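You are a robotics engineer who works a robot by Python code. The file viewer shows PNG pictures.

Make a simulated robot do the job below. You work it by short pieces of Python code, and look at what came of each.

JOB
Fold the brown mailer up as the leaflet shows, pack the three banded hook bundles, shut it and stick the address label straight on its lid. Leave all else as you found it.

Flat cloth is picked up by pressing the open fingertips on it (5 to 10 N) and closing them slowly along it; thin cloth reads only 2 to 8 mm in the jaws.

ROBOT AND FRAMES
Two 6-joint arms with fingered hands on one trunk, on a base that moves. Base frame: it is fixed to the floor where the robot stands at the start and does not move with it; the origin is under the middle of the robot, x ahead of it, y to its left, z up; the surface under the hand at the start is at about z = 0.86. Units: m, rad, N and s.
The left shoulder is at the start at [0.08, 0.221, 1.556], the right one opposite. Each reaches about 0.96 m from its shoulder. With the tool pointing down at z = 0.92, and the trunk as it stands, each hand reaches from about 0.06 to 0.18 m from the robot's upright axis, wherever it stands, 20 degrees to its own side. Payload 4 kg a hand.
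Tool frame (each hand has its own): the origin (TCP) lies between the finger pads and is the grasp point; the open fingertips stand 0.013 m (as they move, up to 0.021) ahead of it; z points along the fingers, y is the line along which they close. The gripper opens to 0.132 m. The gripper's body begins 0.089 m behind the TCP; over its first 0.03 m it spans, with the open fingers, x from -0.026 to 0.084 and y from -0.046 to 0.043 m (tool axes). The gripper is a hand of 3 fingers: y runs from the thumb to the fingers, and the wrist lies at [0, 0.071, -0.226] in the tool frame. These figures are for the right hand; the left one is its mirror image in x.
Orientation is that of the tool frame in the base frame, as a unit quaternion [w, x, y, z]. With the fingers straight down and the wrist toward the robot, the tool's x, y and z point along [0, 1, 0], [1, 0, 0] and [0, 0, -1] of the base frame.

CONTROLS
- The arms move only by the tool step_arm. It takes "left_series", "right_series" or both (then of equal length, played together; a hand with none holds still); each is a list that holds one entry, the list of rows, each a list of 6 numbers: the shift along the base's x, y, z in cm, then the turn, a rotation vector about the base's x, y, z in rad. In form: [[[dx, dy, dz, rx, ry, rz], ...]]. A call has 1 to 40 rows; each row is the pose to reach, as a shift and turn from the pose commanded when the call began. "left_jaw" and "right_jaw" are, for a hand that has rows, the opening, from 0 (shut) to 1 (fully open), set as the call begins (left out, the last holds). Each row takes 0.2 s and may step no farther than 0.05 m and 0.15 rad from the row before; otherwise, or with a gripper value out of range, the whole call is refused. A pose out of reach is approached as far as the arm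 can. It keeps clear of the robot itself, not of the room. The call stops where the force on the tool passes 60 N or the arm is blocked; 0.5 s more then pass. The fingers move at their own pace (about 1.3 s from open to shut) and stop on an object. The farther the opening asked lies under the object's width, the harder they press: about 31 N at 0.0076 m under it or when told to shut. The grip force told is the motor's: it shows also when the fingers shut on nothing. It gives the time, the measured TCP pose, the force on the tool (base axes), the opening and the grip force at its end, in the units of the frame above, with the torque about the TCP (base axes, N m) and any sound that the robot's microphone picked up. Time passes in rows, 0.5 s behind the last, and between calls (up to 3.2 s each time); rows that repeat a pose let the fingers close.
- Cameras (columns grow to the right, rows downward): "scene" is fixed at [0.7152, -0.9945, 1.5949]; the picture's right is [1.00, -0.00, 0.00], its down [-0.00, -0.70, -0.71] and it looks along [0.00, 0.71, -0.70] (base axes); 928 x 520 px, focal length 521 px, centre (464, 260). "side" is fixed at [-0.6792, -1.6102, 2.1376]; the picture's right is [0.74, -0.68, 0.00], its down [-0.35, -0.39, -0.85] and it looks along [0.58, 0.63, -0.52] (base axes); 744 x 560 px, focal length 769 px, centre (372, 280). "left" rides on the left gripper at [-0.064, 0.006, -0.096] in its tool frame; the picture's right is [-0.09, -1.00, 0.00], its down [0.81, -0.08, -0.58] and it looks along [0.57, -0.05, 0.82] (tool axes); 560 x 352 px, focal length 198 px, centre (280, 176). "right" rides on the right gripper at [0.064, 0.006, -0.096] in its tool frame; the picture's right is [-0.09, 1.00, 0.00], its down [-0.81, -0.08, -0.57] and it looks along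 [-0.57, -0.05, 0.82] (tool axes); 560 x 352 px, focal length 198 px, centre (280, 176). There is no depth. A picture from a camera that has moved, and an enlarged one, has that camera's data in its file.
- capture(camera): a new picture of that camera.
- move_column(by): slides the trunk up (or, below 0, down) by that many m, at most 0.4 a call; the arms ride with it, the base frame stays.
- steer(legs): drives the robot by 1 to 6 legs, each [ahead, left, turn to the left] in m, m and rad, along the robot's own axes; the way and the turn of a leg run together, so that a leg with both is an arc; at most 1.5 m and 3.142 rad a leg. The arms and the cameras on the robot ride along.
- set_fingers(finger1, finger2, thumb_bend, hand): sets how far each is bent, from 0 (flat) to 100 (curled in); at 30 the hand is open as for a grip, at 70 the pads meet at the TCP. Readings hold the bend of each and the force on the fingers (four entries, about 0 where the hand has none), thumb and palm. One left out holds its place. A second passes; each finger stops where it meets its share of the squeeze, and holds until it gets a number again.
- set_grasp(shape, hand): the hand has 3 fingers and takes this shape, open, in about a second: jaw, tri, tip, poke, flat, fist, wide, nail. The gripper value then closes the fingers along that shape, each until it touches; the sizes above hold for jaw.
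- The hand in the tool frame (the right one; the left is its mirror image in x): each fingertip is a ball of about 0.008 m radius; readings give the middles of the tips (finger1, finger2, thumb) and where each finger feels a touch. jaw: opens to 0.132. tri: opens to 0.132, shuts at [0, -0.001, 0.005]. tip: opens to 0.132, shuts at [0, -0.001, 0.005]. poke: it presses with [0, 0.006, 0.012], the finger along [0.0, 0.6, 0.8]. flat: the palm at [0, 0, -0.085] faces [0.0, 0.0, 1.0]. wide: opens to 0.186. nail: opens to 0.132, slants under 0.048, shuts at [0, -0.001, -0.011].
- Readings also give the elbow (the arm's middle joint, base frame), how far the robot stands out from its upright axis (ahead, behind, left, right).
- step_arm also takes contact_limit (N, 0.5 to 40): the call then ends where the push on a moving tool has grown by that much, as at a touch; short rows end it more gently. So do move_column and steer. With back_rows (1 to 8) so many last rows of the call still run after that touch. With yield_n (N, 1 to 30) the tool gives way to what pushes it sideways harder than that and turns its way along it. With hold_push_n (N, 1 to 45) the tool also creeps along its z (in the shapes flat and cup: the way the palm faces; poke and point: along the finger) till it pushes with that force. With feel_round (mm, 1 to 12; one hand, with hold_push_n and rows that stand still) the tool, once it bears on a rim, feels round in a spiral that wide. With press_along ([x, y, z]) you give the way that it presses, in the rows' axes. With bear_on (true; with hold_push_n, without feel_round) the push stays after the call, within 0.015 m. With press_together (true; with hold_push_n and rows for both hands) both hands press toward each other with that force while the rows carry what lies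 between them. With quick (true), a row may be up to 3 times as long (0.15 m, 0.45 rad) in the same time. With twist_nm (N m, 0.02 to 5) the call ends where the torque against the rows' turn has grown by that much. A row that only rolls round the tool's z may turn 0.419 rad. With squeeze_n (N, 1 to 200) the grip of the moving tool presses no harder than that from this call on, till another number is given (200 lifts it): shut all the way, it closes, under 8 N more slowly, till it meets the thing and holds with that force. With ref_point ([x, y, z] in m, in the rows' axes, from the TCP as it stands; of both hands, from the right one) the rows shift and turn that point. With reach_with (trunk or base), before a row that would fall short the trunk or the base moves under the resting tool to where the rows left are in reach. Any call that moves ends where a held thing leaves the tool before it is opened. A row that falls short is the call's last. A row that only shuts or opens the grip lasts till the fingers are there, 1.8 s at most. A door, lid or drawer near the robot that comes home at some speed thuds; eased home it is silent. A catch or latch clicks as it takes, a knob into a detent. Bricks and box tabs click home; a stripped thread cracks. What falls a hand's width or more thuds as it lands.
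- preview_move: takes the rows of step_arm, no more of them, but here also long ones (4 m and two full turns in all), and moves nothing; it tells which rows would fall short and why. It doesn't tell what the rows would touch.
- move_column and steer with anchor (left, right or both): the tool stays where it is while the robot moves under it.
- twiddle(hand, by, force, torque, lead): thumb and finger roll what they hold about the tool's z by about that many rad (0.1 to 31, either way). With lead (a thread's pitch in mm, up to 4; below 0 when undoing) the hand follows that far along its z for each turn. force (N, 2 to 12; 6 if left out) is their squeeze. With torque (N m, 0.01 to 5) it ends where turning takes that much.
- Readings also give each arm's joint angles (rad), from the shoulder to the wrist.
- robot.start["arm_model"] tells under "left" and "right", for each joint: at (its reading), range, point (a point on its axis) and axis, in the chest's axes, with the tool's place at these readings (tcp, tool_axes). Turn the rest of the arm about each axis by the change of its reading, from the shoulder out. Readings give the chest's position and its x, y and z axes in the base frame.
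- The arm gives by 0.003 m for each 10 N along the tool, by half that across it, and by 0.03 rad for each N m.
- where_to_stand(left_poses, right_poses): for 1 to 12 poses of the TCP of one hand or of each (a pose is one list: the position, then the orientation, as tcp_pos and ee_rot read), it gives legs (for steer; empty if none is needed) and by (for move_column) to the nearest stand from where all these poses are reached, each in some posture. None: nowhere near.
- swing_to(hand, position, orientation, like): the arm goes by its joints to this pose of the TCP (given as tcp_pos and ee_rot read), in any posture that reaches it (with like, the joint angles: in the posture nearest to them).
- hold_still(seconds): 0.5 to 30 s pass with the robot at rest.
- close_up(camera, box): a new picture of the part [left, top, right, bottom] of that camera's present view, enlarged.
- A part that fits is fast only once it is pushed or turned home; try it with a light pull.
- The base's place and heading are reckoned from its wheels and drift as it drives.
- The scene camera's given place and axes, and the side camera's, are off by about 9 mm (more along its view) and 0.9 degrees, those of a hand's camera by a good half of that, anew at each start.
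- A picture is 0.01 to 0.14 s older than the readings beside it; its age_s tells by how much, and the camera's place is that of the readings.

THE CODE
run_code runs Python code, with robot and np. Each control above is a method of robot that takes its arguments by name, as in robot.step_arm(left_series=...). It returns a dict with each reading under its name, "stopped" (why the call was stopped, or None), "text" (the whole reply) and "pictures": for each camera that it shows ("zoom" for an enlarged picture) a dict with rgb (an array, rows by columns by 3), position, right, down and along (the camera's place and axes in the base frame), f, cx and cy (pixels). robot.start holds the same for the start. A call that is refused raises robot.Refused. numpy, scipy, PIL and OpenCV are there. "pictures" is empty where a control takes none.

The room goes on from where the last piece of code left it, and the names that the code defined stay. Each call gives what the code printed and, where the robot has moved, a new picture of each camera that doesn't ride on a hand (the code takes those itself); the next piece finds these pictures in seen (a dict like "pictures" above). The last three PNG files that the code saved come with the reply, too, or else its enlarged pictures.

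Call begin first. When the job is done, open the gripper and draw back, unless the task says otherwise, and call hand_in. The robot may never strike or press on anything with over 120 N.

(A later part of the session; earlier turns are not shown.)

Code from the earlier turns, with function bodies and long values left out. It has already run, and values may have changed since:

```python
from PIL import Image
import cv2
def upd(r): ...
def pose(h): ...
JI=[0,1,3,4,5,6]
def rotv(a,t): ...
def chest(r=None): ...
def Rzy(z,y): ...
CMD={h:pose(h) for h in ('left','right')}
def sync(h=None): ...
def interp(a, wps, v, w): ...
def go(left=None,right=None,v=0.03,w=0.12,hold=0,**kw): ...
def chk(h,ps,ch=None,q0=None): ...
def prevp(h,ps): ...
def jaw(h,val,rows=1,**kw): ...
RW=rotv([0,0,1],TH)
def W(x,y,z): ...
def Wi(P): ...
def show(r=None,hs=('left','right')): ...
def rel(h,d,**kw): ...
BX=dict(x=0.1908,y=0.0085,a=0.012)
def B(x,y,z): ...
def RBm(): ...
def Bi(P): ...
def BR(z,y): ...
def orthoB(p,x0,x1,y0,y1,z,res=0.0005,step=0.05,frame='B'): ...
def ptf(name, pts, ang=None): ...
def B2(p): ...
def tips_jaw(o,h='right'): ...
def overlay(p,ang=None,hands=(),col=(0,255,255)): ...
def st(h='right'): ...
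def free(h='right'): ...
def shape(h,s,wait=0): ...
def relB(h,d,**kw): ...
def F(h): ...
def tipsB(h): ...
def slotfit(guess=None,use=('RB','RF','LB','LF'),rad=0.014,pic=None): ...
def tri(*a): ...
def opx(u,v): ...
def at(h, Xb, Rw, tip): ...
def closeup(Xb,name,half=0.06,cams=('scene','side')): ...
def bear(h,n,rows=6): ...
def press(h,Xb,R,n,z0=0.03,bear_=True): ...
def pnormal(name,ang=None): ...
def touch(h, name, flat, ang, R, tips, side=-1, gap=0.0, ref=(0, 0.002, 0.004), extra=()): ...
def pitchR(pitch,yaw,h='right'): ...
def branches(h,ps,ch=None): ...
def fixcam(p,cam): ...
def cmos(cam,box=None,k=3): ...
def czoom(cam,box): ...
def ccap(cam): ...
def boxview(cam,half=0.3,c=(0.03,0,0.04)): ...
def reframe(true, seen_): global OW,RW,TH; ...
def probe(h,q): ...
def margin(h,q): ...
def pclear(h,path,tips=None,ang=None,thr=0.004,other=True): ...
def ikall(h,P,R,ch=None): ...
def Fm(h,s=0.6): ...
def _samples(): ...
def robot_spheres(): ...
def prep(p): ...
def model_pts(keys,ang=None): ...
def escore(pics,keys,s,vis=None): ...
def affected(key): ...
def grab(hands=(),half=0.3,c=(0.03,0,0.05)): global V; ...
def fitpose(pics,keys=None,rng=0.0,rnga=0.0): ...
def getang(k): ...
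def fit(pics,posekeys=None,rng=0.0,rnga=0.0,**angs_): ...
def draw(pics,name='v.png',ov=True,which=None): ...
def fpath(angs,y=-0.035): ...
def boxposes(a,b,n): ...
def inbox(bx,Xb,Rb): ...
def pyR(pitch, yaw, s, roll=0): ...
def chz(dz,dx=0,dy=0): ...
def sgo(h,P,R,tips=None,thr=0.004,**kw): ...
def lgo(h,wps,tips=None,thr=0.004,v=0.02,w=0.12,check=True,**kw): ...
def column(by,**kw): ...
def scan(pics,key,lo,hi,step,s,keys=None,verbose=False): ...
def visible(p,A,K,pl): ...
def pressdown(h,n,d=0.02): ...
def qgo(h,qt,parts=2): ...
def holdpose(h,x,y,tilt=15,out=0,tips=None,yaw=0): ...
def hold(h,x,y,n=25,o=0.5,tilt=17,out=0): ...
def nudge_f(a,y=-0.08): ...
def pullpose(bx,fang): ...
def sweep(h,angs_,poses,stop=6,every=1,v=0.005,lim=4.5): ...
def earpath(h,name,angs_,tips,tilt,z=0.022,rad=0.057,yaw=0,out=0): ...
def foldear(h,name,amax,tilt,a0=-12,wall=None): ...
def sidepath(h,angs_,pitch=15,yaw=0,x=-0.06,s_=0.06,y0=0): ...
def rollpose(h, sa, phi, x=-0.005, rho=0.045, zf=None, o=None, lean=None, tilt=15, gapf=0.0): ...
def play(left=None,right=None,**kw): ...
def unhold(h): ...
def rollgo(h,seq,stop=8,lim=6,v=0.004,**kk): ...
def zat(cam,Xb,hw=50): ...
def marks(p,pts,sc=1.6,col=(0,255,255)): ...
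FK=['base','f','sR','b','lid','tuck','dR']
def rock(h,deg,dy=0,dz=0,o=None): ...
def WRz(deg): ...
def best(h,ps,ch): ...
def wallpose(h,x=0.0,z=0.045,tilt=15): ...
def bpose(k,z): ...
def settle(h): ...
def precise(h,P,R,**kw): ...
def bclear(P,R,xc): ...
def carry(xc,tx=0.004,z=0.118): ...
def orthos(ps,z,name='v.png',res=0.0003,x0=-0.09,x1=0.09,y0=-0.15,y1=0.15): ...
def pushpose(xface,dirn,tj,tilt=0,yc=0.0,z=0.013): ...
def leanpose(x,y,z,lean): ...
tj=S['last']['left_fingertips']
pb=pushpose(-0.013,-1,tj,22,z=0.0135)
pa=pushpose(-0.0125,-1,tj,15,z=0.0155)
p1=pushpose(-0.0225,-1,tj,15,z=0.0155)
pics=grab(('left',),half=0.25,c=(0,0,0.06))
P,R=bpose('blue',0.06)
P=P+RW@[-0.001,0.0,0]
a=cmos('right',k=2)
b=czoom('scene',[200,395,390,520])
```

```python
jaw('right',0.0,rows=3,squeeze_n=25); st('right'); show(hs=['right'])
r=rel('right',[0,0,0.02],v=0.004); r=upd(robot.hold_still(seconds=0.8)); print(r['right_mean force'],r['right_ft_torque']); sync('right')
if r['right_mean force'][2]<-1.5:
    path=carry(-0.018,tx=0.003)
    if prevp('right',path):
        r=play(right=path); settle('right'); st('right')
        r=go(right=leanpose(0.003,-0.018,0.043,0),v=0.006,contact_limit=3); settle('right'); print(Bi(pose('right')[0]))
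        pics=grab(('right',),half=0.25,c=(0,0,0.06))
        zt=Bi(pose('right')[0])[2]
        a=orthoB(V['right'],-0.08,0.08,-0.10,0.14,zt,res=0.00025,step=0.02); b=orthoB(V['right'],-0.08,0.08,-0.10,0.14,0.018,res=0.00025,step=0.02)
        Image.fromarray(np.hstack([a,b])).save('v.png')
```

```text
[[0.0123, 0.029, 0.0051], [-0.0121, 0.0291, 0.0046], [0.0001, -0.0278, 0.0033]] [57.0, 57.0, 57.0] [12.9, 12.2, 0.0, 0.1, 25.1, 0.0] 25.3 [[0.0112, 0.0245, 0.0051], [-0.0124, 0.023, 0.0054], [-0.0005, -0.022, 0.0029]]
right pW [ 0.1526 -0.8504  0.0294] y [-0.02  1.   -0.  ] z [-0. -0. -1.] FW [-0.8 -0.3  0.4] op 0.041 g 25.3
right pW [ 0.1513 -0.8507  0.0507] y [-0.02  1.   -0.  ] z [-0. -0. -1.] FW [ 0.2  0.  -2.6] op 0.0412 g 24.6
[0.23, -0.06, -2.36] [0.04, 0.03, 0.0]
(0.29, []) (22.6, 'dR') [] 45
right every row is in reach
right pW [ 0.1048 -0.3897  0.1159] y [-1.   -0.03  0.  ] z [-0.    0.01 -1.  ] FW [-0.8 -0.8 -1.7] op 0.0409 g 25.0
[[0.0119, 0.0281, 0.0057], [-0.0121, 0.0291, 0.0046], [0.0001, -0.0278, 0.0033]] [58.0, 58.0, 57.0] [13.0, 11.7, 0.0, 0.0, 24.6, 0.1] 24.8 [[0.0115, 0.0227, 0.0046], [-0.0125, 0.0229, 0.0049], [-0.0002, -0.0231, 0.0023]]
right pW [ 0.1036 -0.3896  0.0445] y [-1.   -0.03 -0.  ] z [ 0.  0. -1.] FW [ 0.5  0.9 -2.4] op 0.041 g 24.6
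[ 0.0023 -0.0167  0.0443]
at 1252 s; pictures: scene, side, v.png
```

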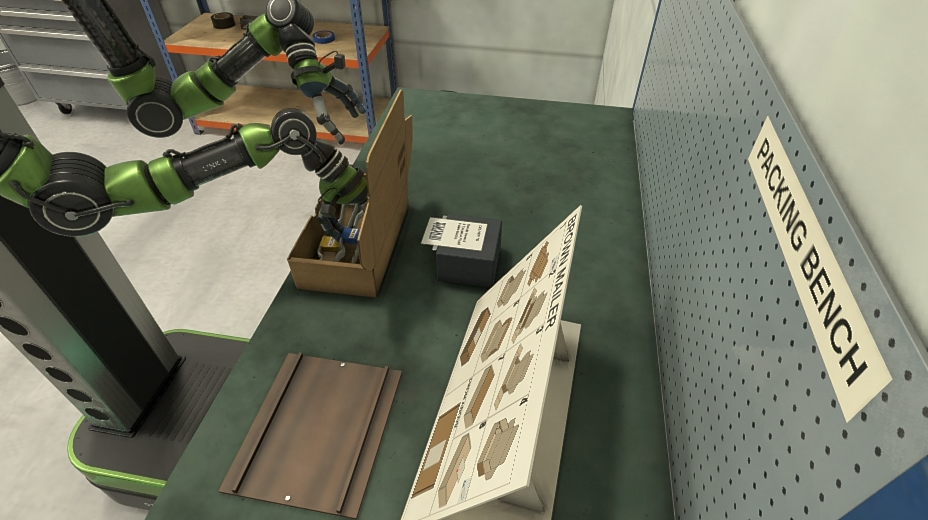

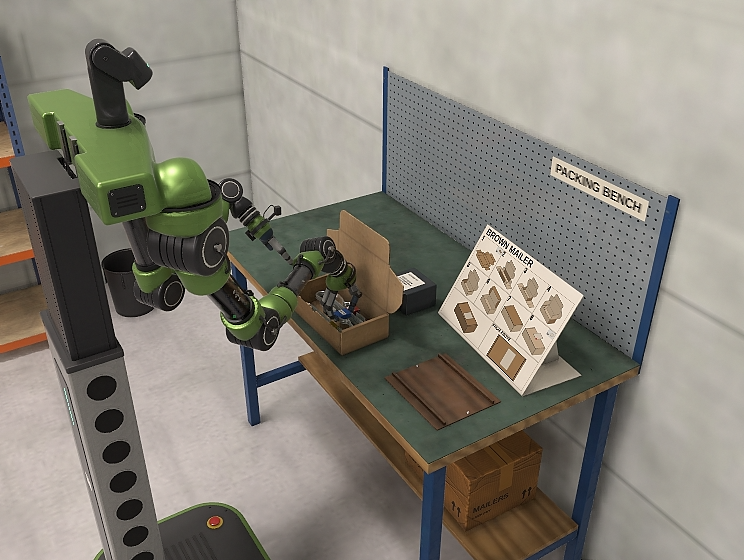

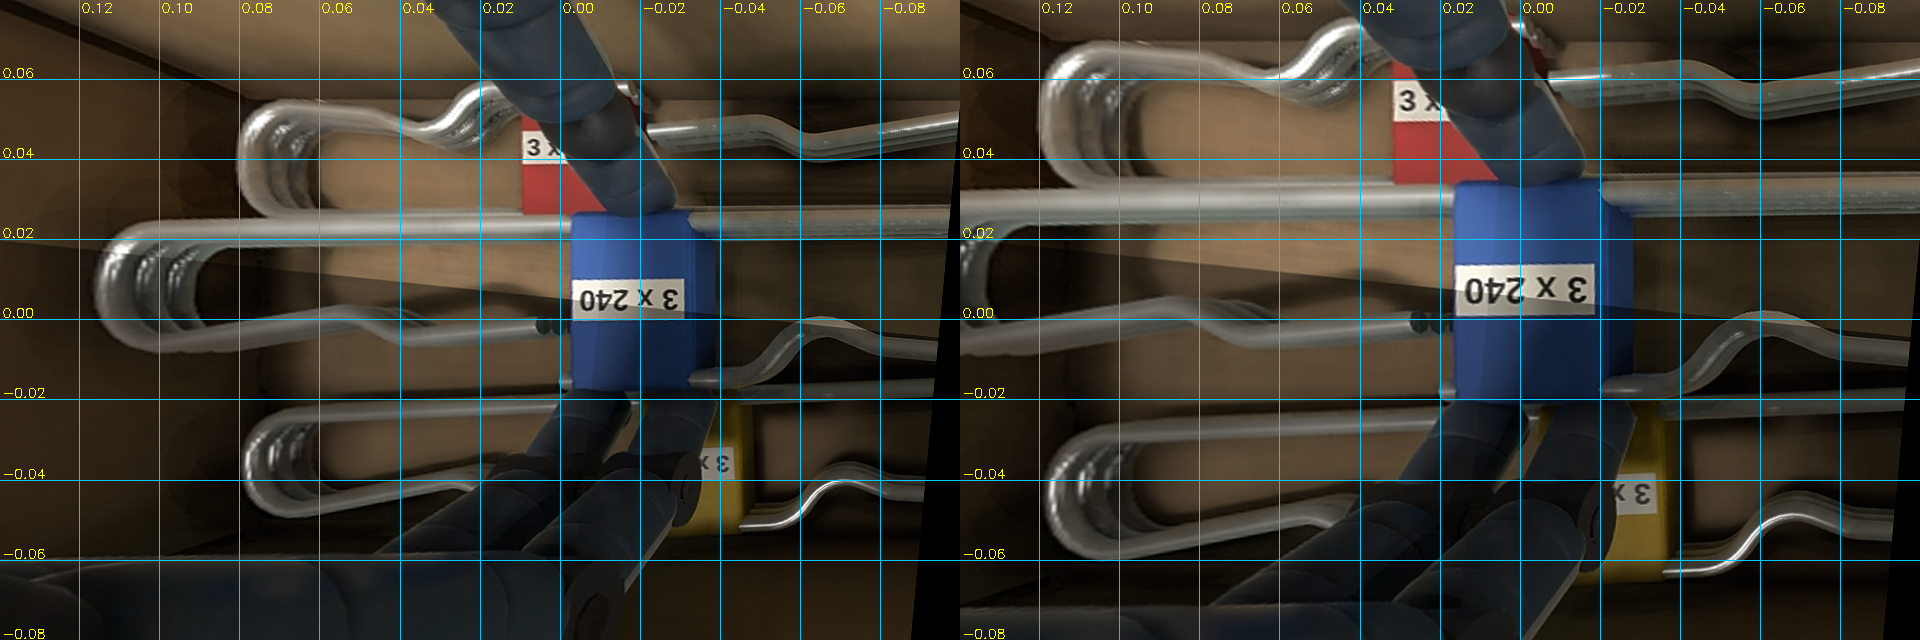

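```python
r=go(right=leanpose(0.0034,-0.0175,0.026,0),v=0.0015,contact_limit=3); settle('right'); print(Bi(pose('right')[0]),F('right')); st('right')
q=Bi(pose('right')[0]); e=np.array([0.0034-q[0],-0.0175-q[1],0])
if np.linalg.norm(e)>0.0018:
    relB('right',e*0.7+[0,0,0.001],v=0.001,hold=2,quiet=True); settle('right'); print(Bi(pose('right')[0]))
pics=grab(('right',),half=0.25,c=(0,0,0.06)); draw(pics,which=[1,2],ov=False)
```

```text
>> stopped in row 11 (right hand): the force on the tool changed by as much as was asked; the commanded pose now lies on the row's line, as far along as the tool got
STOPPED: stopped in row 11 (right hand): the force on the tool changed by as much as was asked; the commanded pose now lies on the row's line, as far along as the tool got
right pW [ 0.1049 -0.3915  0.0321] y [-1.   -0.03 -0.  ] z [ 0.   -0.01 -1.  ] FW [-0.6  0.4 -2.2] op 0.0411 g 24.6
[ 0.0035 -0.0186  0.0323] [-1.0302  0.6234 -1.7   ]
[[0.0122, 0.0273, 0.0051], [-0.0118, 0.0288, 0.0057], [-0.0002, -0.0286, 0.0043]] [59.0, 58.0, 57.0] [13.0, 11.9, 0.1, 0.0, 24.4, 0.0] 25.0 [[0.0115, 0.0222, 0.0046], [-0.012, 0.0232, 0.0047], [-0.0009, -0.0247, 0.0046]]
at 1255 s; pictures: scene, side, v.png
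```

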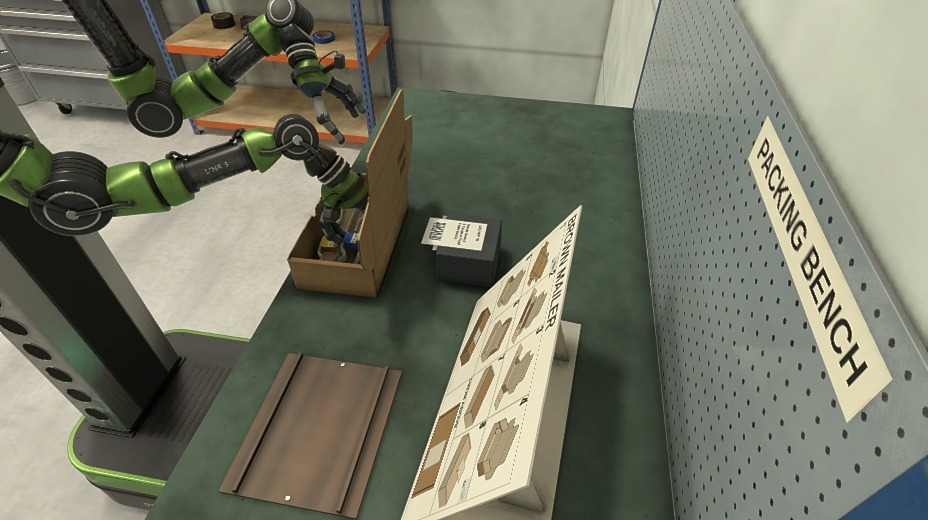

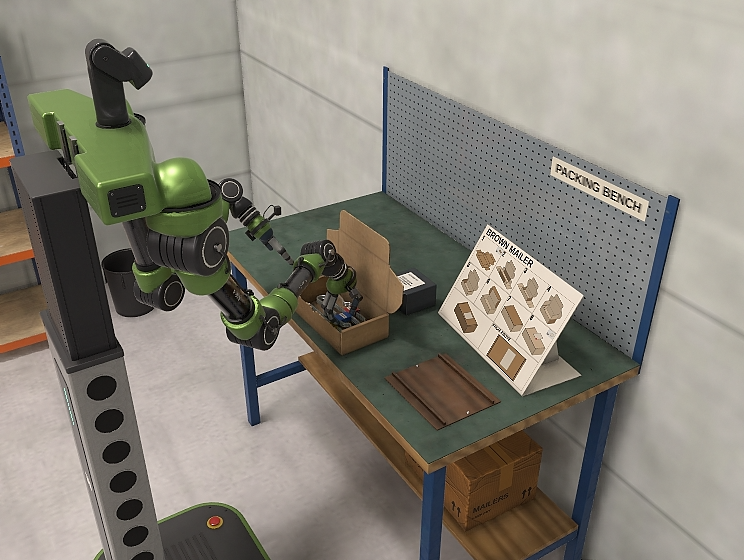

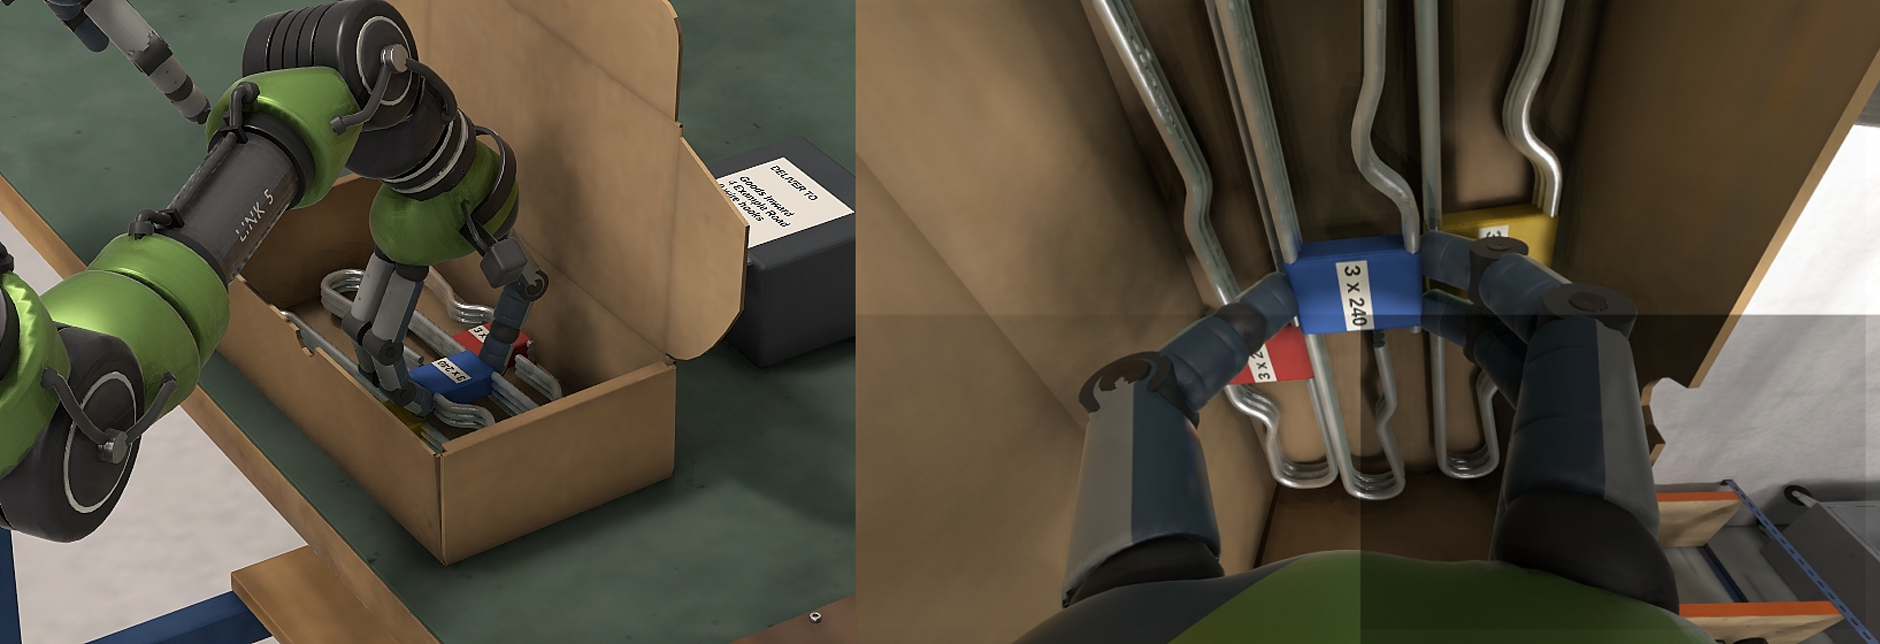

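```python
relB('right',[0,0.0007,0.0008],v=0.001,hold=1,quiet=True)
r=jaw('right',0.0,rows=5,squeeze_n=3); st('right'); print(F('right'))
r=jaw('right',0.37,rows=4); st('right'); print(F('right'))
r=go(right=[leanpose(0.0034,-0.018,0.06,0),leanpose(-0.005,-0.018,0.115,0),leanpose(-0.015,-0.06,0.13,0)],v=0.008,w=0.06,squeeze_n=200)
settle('right'); pics=grab(('right',),half=0.25,c=(0,0,0.06)); fit(pics[:2],FK,rng=0.008,rnga=0.02); orthos([V['right']],0.018,res=0.0002)
```

```text
[[0.0119, 0.0283, 0.0054], [-0.0124, 0.0288, 0.0049], [0.0002, -0.0316, 0.0045]] [57.0, 57.0, 57.0] [1.7, 2.0, 0.0, 0.0, 3.7, 0.0] 2.8 [[0.0116, 0.0217, 0.0041], [-0.0122, 0.0217, 0.0047], [0.0008, -0.0236, 0.005]]
[-0.4917 -0.0907 -1.3   ]
[[0.0122, 0.0322, 0.0049], [-0.0118, 0.0317, 0.0045], [0.0001, -0.033, 0.0041]] [55.0, 55.0, 55.0] [0.0, 0.0, 0.0, 0.0, 0.0, 0.1] 0.0 None
[-0.2119 -1.056  -0.8   ]
right pW [ 0.0873 -0.4336  0.1298] y [-1.   -0.03  0.  ] z [-0.  0. -1.] FW [-0.2  0.1  0.6] op 0.0484 g 0.0
{'x': 0.1002, 'y': -0.3723, 'a': 0.0315} {'f': 85.5, 'b': 86.0, 'lid': 1.0, 'eFL': 90, 'eBL': 90, 'sL': 89, 'qL': 90, 'rL': 90, 'eFR': 90, 'eBR': 90, 'sR': 89, 'qR': 90, 'rR': 90}
at 1263 s; pictures: scene, side, v.png
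```

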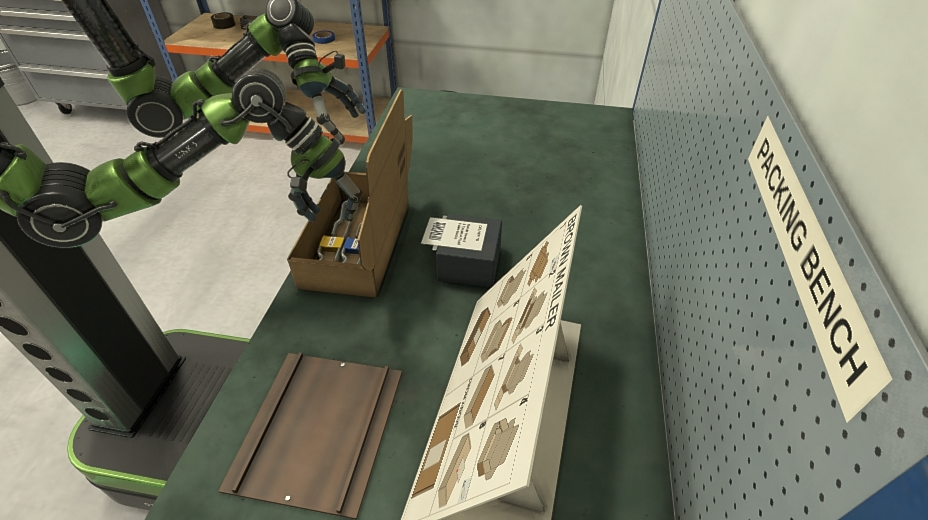

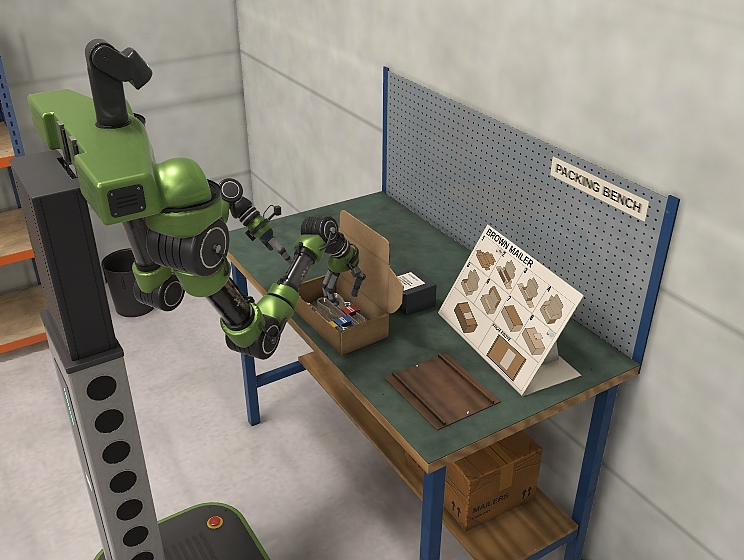

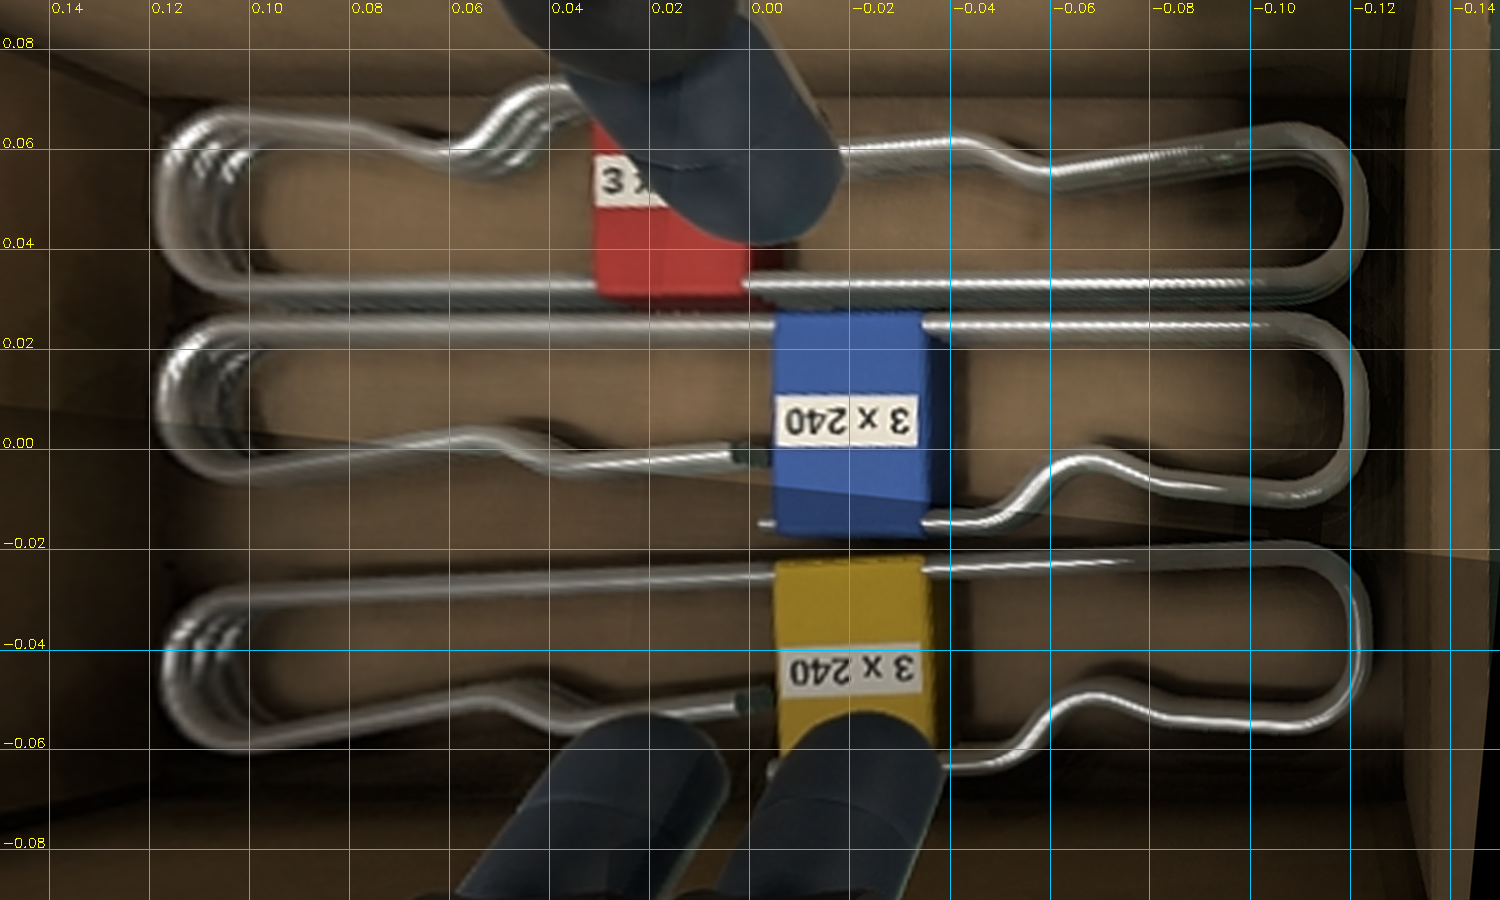

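```python
r=lgo('right',[(W(0.075,-0.55,0.13),WRz(168)),(W(0.09,-0.70,0.125),WRz(138)),(W(0.14,-0.76,0.13),WRz(90))],thr=0.006,quiet=True)
qt=[s for s in ikall('right',W(0.08,-0.74,0.16),pyR(58,0,-1)) if s[5]<0][0]; print(qt[JI])
r=qgo('right',qt,parts=2)
jaw('left',0.3,rows=2); settle('left')
P,R=wallpose('left',z=0.048)
r=lgo('left',[(P+RBm()@[-0.02,0,0.08],R)],thr=0.003,quiet=True); settle('left')
r=lgo('left',[(P,R)],thr=0.003,v=0.01)
if r is not None:
    jaw('left',0,rows=3,squeeze_n=22); st('left'); show()
    pics=grab(('left',),half=0.25,c=(0,0.0,0.1)); fit(pics,FK,f=5,b=4); draw(pics,which=[0,2])
```

```text
[ 0.2834  0.1128  2.0213  0.8365 -1.7429  1.4013]
right every row is in reach
right pW [ 0.1964 -0.7524  0.1578] y [0.59 0.06 0.81] z [ 0.8   0.07 -0.59] FW [-0.6  0.5 -0.4] op 0.0484 g 0.0
right every row is in reach
right pW [ 0.0805 -0.7406  0.1591] y [-0. -1. -0.] z [ 0.53 -0.   -0.85] FW [0.2 0.2 0. ] op 0.0484 g 0.2
left pW [ 0.0956 -0.2366  0.0526] y [-0.03  1.   -0.  ] z [ 0.26  0.01 -0.97] FW [ 0.2 -1.1 -0.3] op 0.0394 g 0.1
[[-0.013, 0.012, 0.0051], [0.0126, 0.0119, 0.0058], [0.0005, -0.0094, 0.0033]] [68.0, 68.0, 69.0] [10.1, 10.0, 0.0, 0.1, 20.5, 0.0] 22.3 [[-0.012, 0.0078, 0.0058], [0.0116, 0.0068, 0.0044], [-0.0006, -0.0036, 0.0027]]
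left pW [ 0.096  -0.2362  0.0495] y [-0.03  1.   -0.  ] z [ 0.26  0.01 -0.97] FW [ 1.1 -0.4  0.5] op 0.0065 g 22.3
right pW [ 0.0806 -0.7408  0.1591] y [-0. -1. -0.] z [ 0.53 -0.   -0.85] FW [-0.1  0.3 -1.2] op 0.0484 g 0.0
{'x': 0.1006, 'y': -0.3717, 'a': 0.0278} {'f': 85.0, 'b': 86.0, 'lid': 1.0, 'eFL': 90, 'eBL': 90, 'sL': 89, 'qL': 90, 'rL': 90, 'eFR': 90, 'eBR': 90, 'sR': 89, 'qR': 90, 'rR': 90}
at 1285 s; pictures: scene, side, v.png
```

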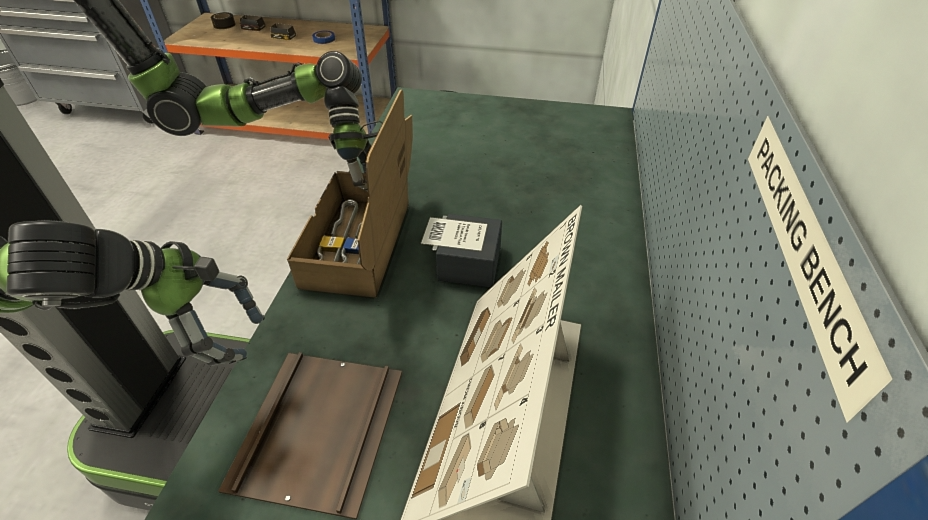

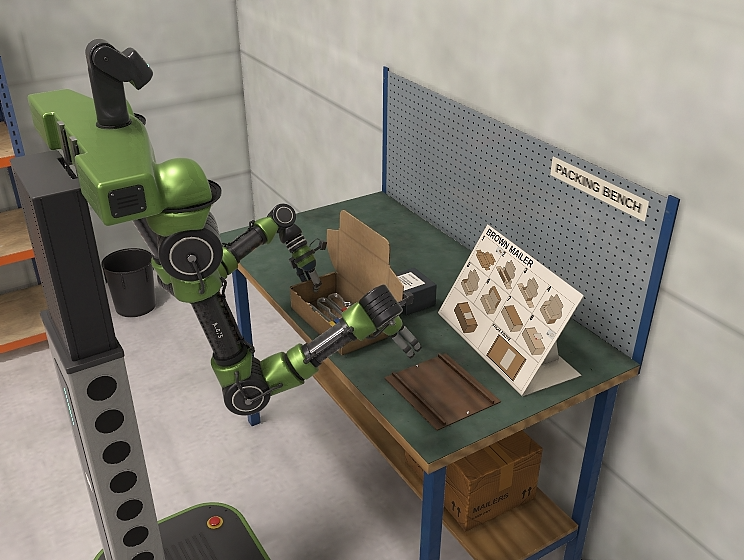

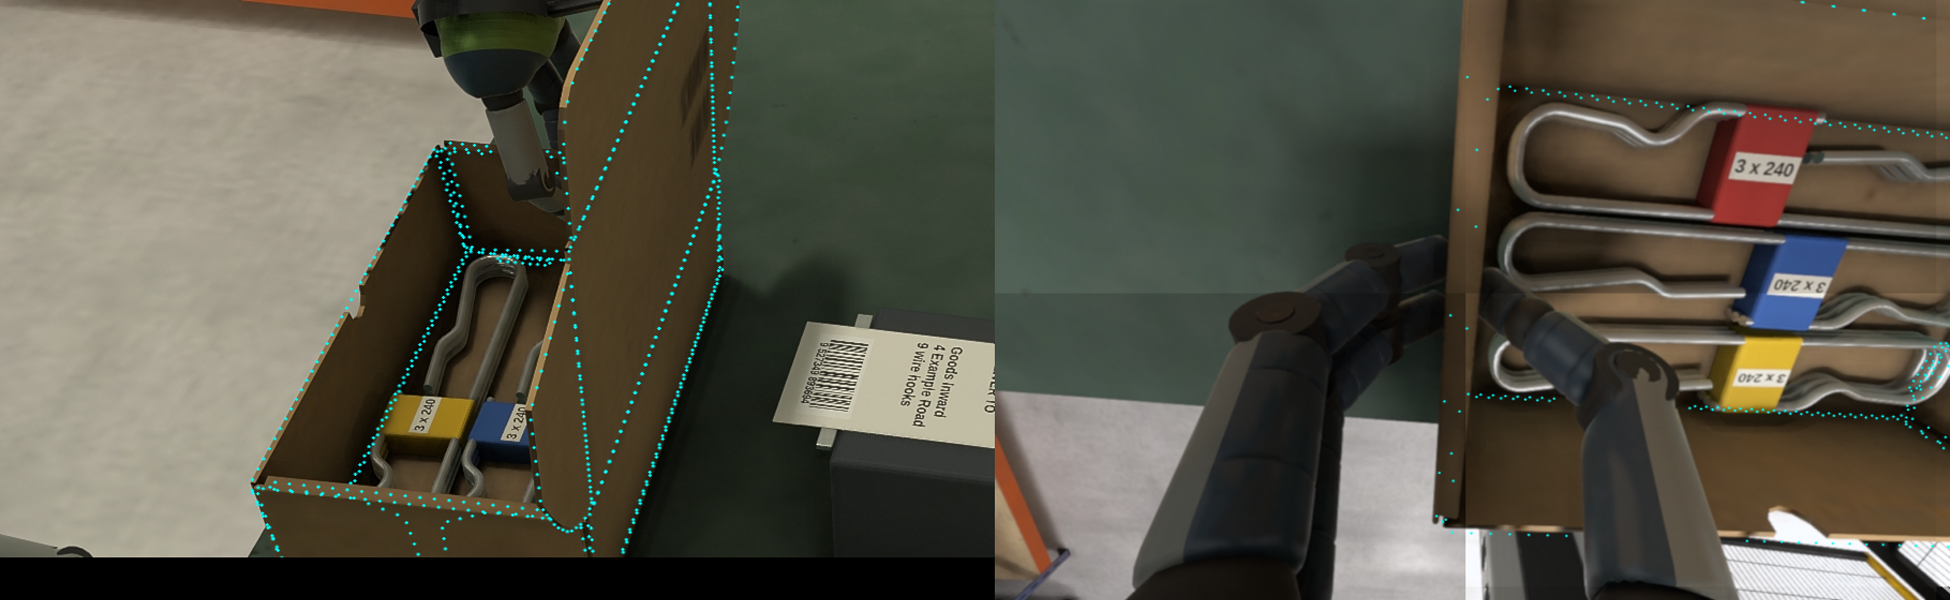

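```python
settle('left'); Xb=Bi(CMD['left'][0]); Rb=RBm().T@CMD['left'][1]
b1=dict(x=0.13,y=-0.22,a=0.0); b2=dict(x=0.13,y=-0.07,a=0.0)
path=interp(CMD['left'],[inbox(b1,Xb,Rb),inbox(b2,Xb,Rb)],0.008,0.02)
print(chk('left',path),len(path))
if prevp('left',path):
    r=play(left=path[:6],contact_limit=9); st('left')
    if not r['stopped']: r=play(left=path[6:],contact_limit=9)
    st('left')
    if not r['stopped']: BX.update(b2)
    pics=grab(('left',),half=0.25,c=(0,0.0,0.1)); fit(pics,FK,rng=0.016,rnga=0.08,f=5,b=4); draw(pics)
```

```text
(array([ 0.6882,  0.757 ,  0.    ,  0.768 ,  0.6939, -1.7923,  0.8564]), 0.18, []) 39
left every row is in reach
left pW [ 0.1051 -0.1898  0.0501] y [-0.03  1.   -0.  ] z [ 0.26  0.01 -0.97] FW [-0.6 -1.9 -0.8] op 0.0066 g 21.7
[[-0.013, 0.012, 0.0051], [0.0126, 0.0119, 0.0058], [0.0005, -0.0094, 0.0033]] [68.0, 68.0, 69.0] [8.8, 11.2, 0.0, 0.0, 21.9, 0.1] 21.7 [[-0.0112, 0.0054, 0.0045], [0.0118, 0.0068, 0.0051], [-0.0001, -0.0028, 0.0031]]
left pW [0.1295 0.0672 0.0501] y [-0.01  1.   -0.  ] z [ 0.26  0.   -0.97] FW [-0.5 -3.9 -0.3] op 0.0072 g 21.8
[[-0.012, 0.0119, 0.0048], [0.0128, 0.0107, 0.0037], [-0.0002, -0.0103, 0.0029]] [69.0, 69.0, 69.0] [8.8, 10.4, 0.0, 0.0, 22.9, 0.0] 21.8 [[-0.0111, 0.004, 0.0043], [0.0119, 0.0058, 0.004], [0.0002, -0.0042, 0.0025]]
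{'x': 0.1295, 'y': -0.0713, 'a': -0.0125} {'f': 85.0, 'b': 86.0, 'lid': 1.0, 'eFL': 90, 'eBL': 90, 'sL': 89, 'qL': 90, 'rL': 90, 'eFR': 90, 'eBR': 90, 'sR': 89, 'qR': 90, 'rR': 90}
at 1299 s; pictures: scene, side, v.png
```

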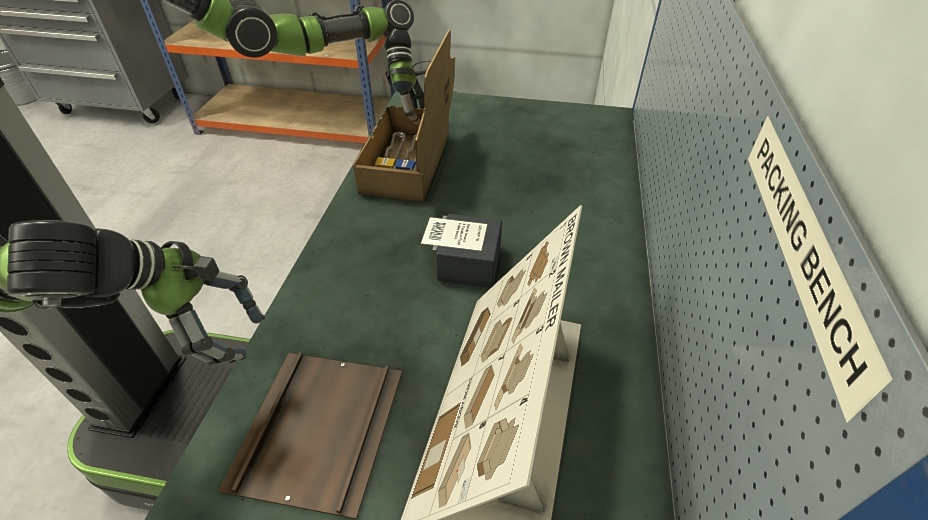

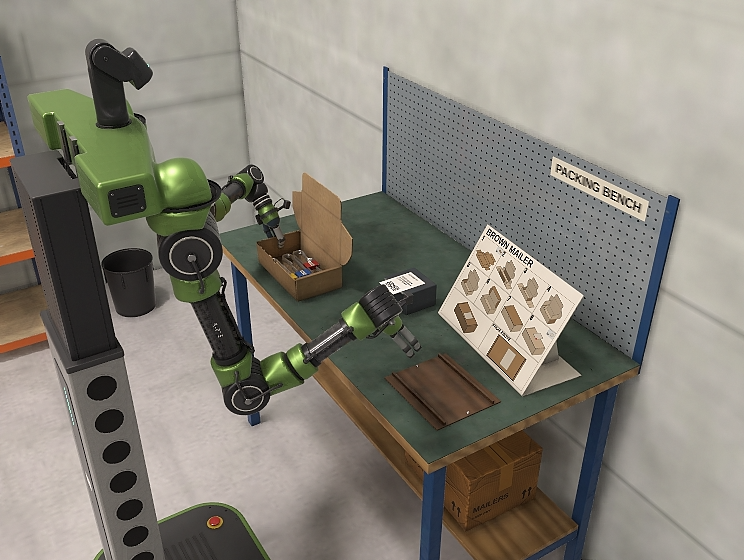

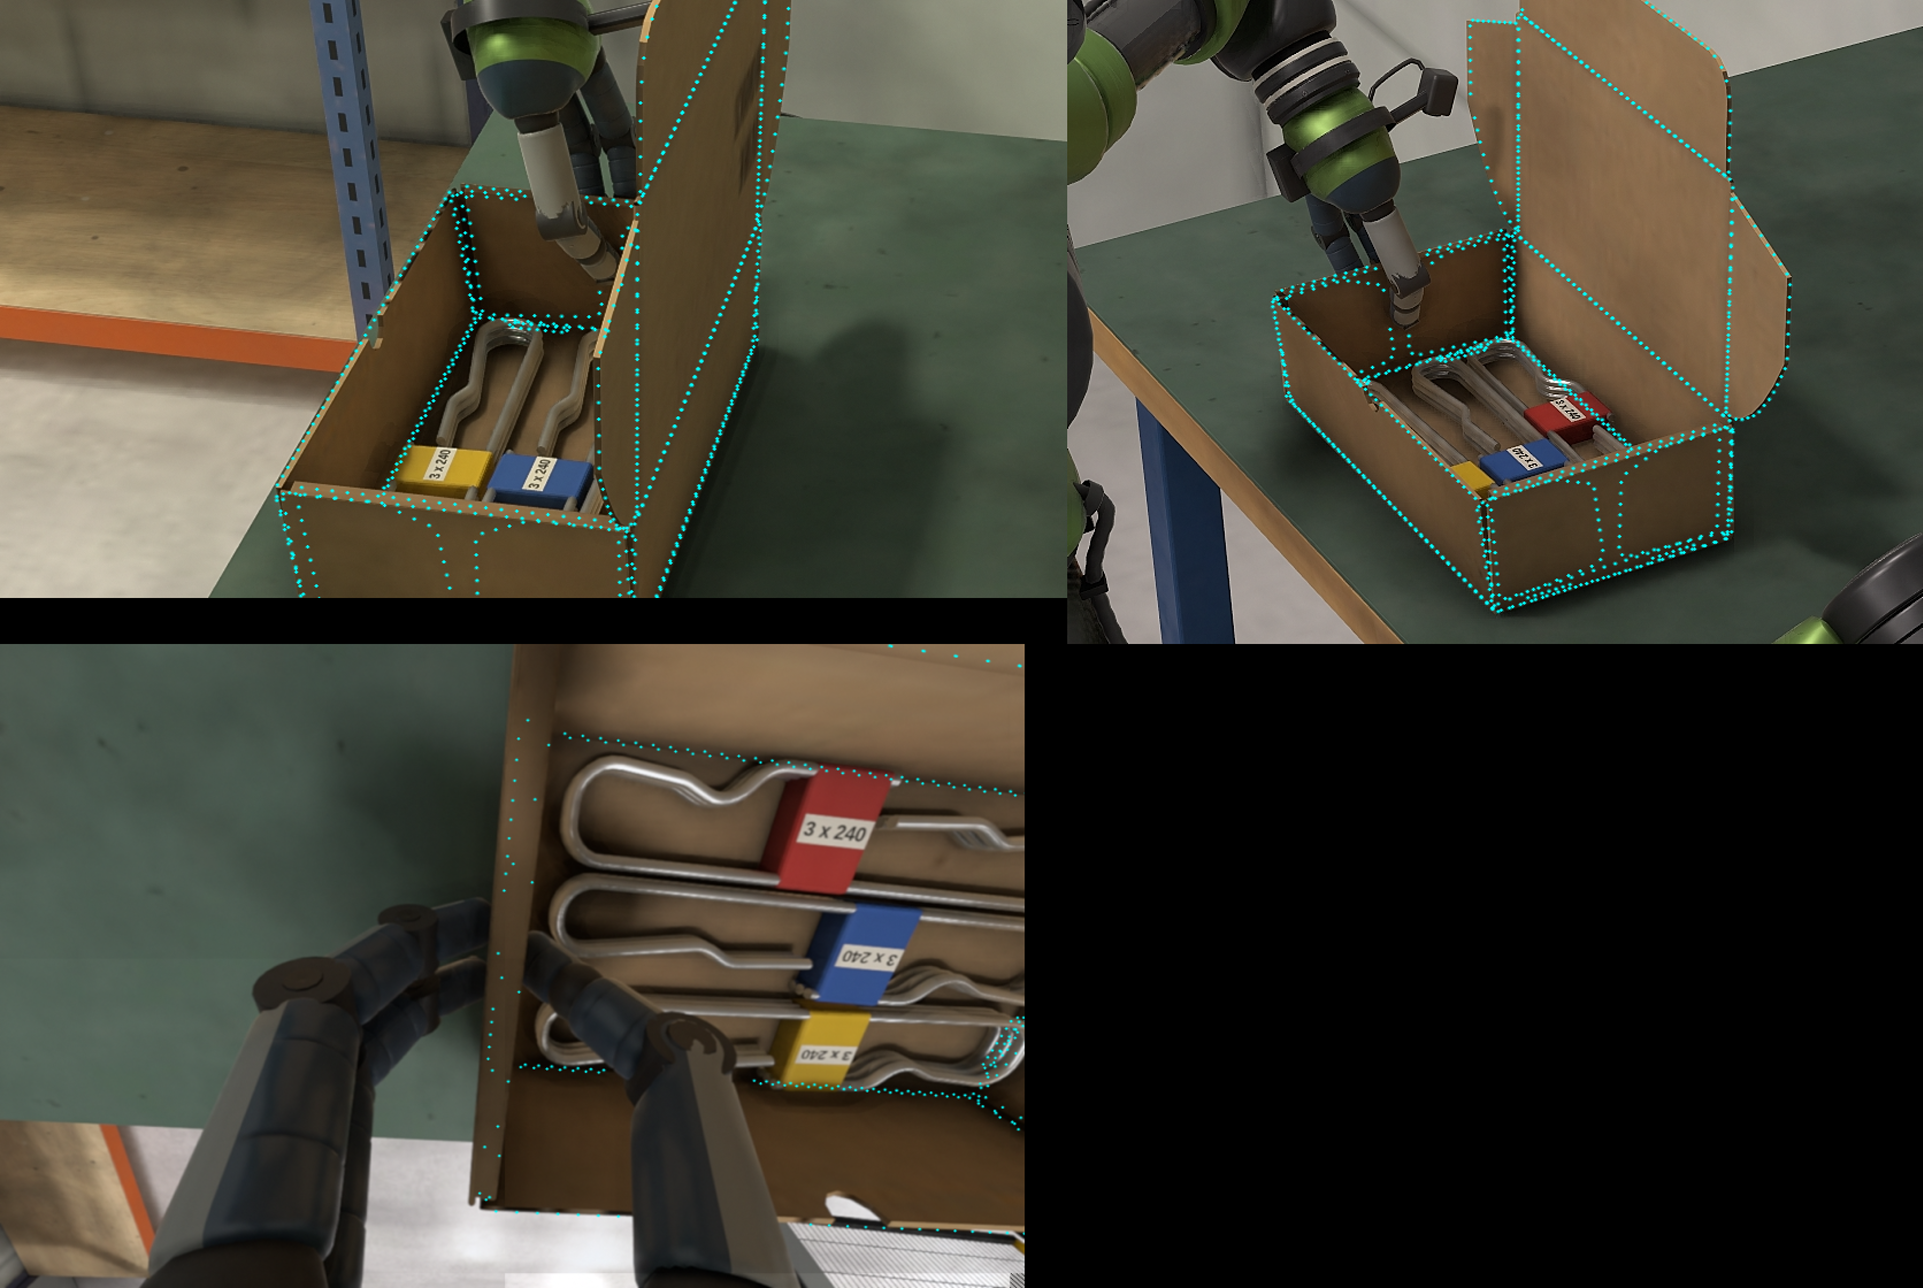

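```python
jaw('left',0.3,rows=3,squeeze_n=200); settle('left')
r=lgo('left',(CMD['left'][0]+RW@[-0.03,0,0.10],None),check=False,quiet=True)
def natR(p,yaw=0):
    p=np.radians(p); return RBm()@rotv([0,0,1],np.radians(yaw))@Rzy((np.cos(p),0,-np.sin(p)),(np.sin(p),0,np.cos(p)))
def dustpose(h,th,r=0.054,o=0.45,pitch=15,yaw=35,fx=0.24,ang=None):
    n='dL' if h=='left' else 'dR'; sg=1 if h=='left' else -1; tips=tips_jaw(o,h); R=pitchR(pitch,-sg*yaw,h); a={**(ang or {}),n:th}
    X=B2(ptf(n,[(fx,sg*(0.13+r),-0.0098)],a))[0]; m=(np.array(tips[0])+tips[1])/2
    return X-R@m,R
def dense(ps): return [ps[0]]+interp(ps[0],ps[1:],0.02,0.08)
DP={h:dense([dustpose(h,t) for t in (-10,30,60,90,130)]) for h in ('left','right')}
TK=dense([(B(0.075,0,0.25),natR(20)),(B(0.065,0,0.24),natR(-15)),(B(0.05,0,0.225),natR(-40)),(B(0.04,0,0.205),natR(-40))])
CL=dense([(B(0.02,0,0.21),natR(10)),(B(-0.06,0,0.125),natR(42)),(B(-0.07,0,0.10),natR(42))])
c=Wi(chest()[0])
for ry,dz,rx in ((-0.07,0.05,-0.49),(-0.15,0.05,-0.49),(-0.15,0.12,-0.49),(-0.22,0.08,-0.49),(-0.15,0.08,-0.45)):
    ch=chz(dz,rx-c[0],ry-c[1]); print('robot',ry,dz,rx)
    for k,h,ps in (('dL','left',DP['left']),('dR','right',DP['right']),('tuck','right',TK),('close','right',CL),('holdL','left',[wallpose('left',-0.03,0.048,30)]),('holdR','right',[wallpose('right',-0.03,0.048,30)]),('fence','left',[(B(0.10,0,0.03),BR((0,0,-1),(0,1,0))),(B(0.10,0,0.06),BR((0,0,-1),(0,1,0)))])):
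        print('   ',k,best(h,ps,ch))
```

```text
left hand would fall short: row 5, 6 (row 5: joint 5 at its end (1 is at the shoulder); short by 0.013 m and 0.0 rad; the last pose is in reach with the trunk moved by 0.05 m; with reach_with the robot looks for a place from which the rows are in reach)
left fingertips at the last pose, as now bent 
robot -0.07 0.05 -0.49
    dL (0.42, [0.23, 0.35, 1.17, 1.37, -1.56, 0.12], [0.09, 0.12, 1.5, 1.36, -1.44, 0.24])
    dR (0.44, [0.23, 0.33, 1.2, 1.37, -1.54, 0.13], [0.09, 0.1, 1.52, 1.36, -1.41, 0.25])
    tuck (0.45, [-0.47, 0.34, 1.68, -0.23, -1.55, 0.43], [-0.55, 0.22, 1.03, -2.05, -0.64, 2.14])
    close (0.22, [-0.56, 0.12, 1.76, -0.37, -1.29, 0.57], [-0.56, 0.11, 1.73, -0.07, -1.72, 0.56])
    holdL (0.43, [-0.03, 0.06, 1.61, 0.74, -1.24, 1.31], [-0.03, 0.06, 1.61, 0.74, -1.24, 1.31])
    holdR (0.42, [-0.03, 0.05, 1.62, 0.73, -1.22, 1.33], [-0.03, 0.05, 1.62, 0.73, -1.22, 1.33])
    fence None
robot -0.15 0.05 -0.49
    dL (0.27, [0.38, 0.43, 1.05, 1.36, -1.69, 0.05], [0.27, 0.15, 1.45, 1.37, -1.61, 0.2])
    dR (0.45, [0.07, 0.29, 1.26, 1.37, -1.39, 0.18], [-0.11, 0.1, 1.51, 1.34, -1.23, 0.29])
    tuck (0.48, [-0.61, 0.45, 1.52, -0.29, -1.53, 0.57], [-0.69, 0.39, 0.77, -2.01, -0.79, 2.17])
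    close (0.25, [-0.71, 0.24, 1.6, -0.45, -1.31, 0.71], [-0.71, 0.23, 1.57, -0.09, -1.69, 0.7])
    holdL (0.44, [0.17, 0.07, 1.6, 0.79, -1.37, 1.16], [0.17, 0.07, 1.6, 0.79, -1.37, 1.16])
    holdR (0.45, [-0.23, 0.08, 1.59, 0.64, -1.09, 1.49], [-0.23, 0.08, 1.59, 0.64, -1.09, 1.49])
    fence None
robot -0.15 0.12 -0.49
    dL (0.32, [0.38, 0.53, 0.66, 1.33, -1.63, -0.23], [0.27, 0.19, 1.19, 1.37, -1.57, -0.02])
    dR (0.48, [0.07, 0.35, 0.96, 1.42, -1.35, -0.06], [-0.11, 0.14, 1.26, 1.42, -1.19, 0.07])
    tuck (-1, [-0.61, 0.41, 1.37, 2.84, 1.35, -2.52], [-0.69, 0.52, 0.35, 0.89, 0.92, -0.62])
    close (0.45, [-0.71, 0.23, 1.41, -0.48, -1.13, 0.81], [-0.71, 0.23, 1.37, -0.09, -1.49, 0.72])
    holdL (0.47, [0.17, 0.1, 1.36, 0.84, -1.23, 1.0], [0.17, 0.1, 1.36, 0.84, -1.23, 1.0])
    holdR (0.47, [-0.23, 0.1, 1.36, 0.73, -0.93, 1.33], [-0.23, 0.1, 1.36, 0.73, -0.93, 1.33])
    fence None
robot -0.22 0.08 -0.49
    dL (0.18, [0.5, 0.59, 0.69, 1.3, -1.76, -0.17], [0.42, 0.23, 1.26, 1.35, -1.73, 0.05])
    dR (0.48, [-0.07, 0.3, 1.14, 1.4, -1.23, 0.11], [-0.27, 0.15, 1.37, 1.37, -1.05, 0.22])
    tuck (-1, [-0.71, 0.55, 1.26, 2.8, 1.41, -2.43], [-0.79, 0.62, 0.33, 1.03, 0.95, -0.76])
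    close (0.39, [-0.81, 0.37, 1.33, -0.52, -1.23, 0.88], [-0.81, 0.37, 1.29, -0.1, -1.56, 0.82])
    holdL (0.5, [0.33, 0.13, 1.45, 0.83, -1.42, 0.97], [0.33, 0.13, 1.45, 0.83, -1.42, 0.97])
    holdR (0.51, [-0.39, 0.14, 1.43, 0.59, -0.92, 1.57], [-0.39, 0.14, 1.43, 0.59, -0.92, 1.57])
    fence None
robot -0.15 0.08 -0.45
    dL (0.25, [0.41, 0.33, 1.12, 1.35, -1.72, 0.01], [0.3, 0.06, 1.48, 1.37, -1.63, 0.13])
    dR (0.35, [0.08, 0.18, 1.31, 1.38, -1.38, 0.13], [-0.12, 0.0, 1.54, 1.37, -1.2, 0.22])
    tuck (0.5, [-0.66, 0.34, 1.59, -0.31, -1.51, 0.62], [-0.75, 0.34, 0.75, -2.03, -0.87, 2.23])
    close (0.3, [-0.77, 0.15, 1.63, -0.49, -1.28, 0.8], [-0.77, 0.15, 1.59, -0.1, -1.64, 0.77])
    holdL (0.34, [0.19, -0.03, 1.62, -2.33, 1.34, -2.05], [0.19, -0.03, 1.62, -2.33, 1.34, -2.05])
    holdR (0.35, [-0.26, -0.02, 1.62, 0.66, -1.02, 1.46], [-0.26, -0.02, 1.62, 0.66, -1.02, 1.46])
    fence None
at 1302 s; pictures: scene, side
```

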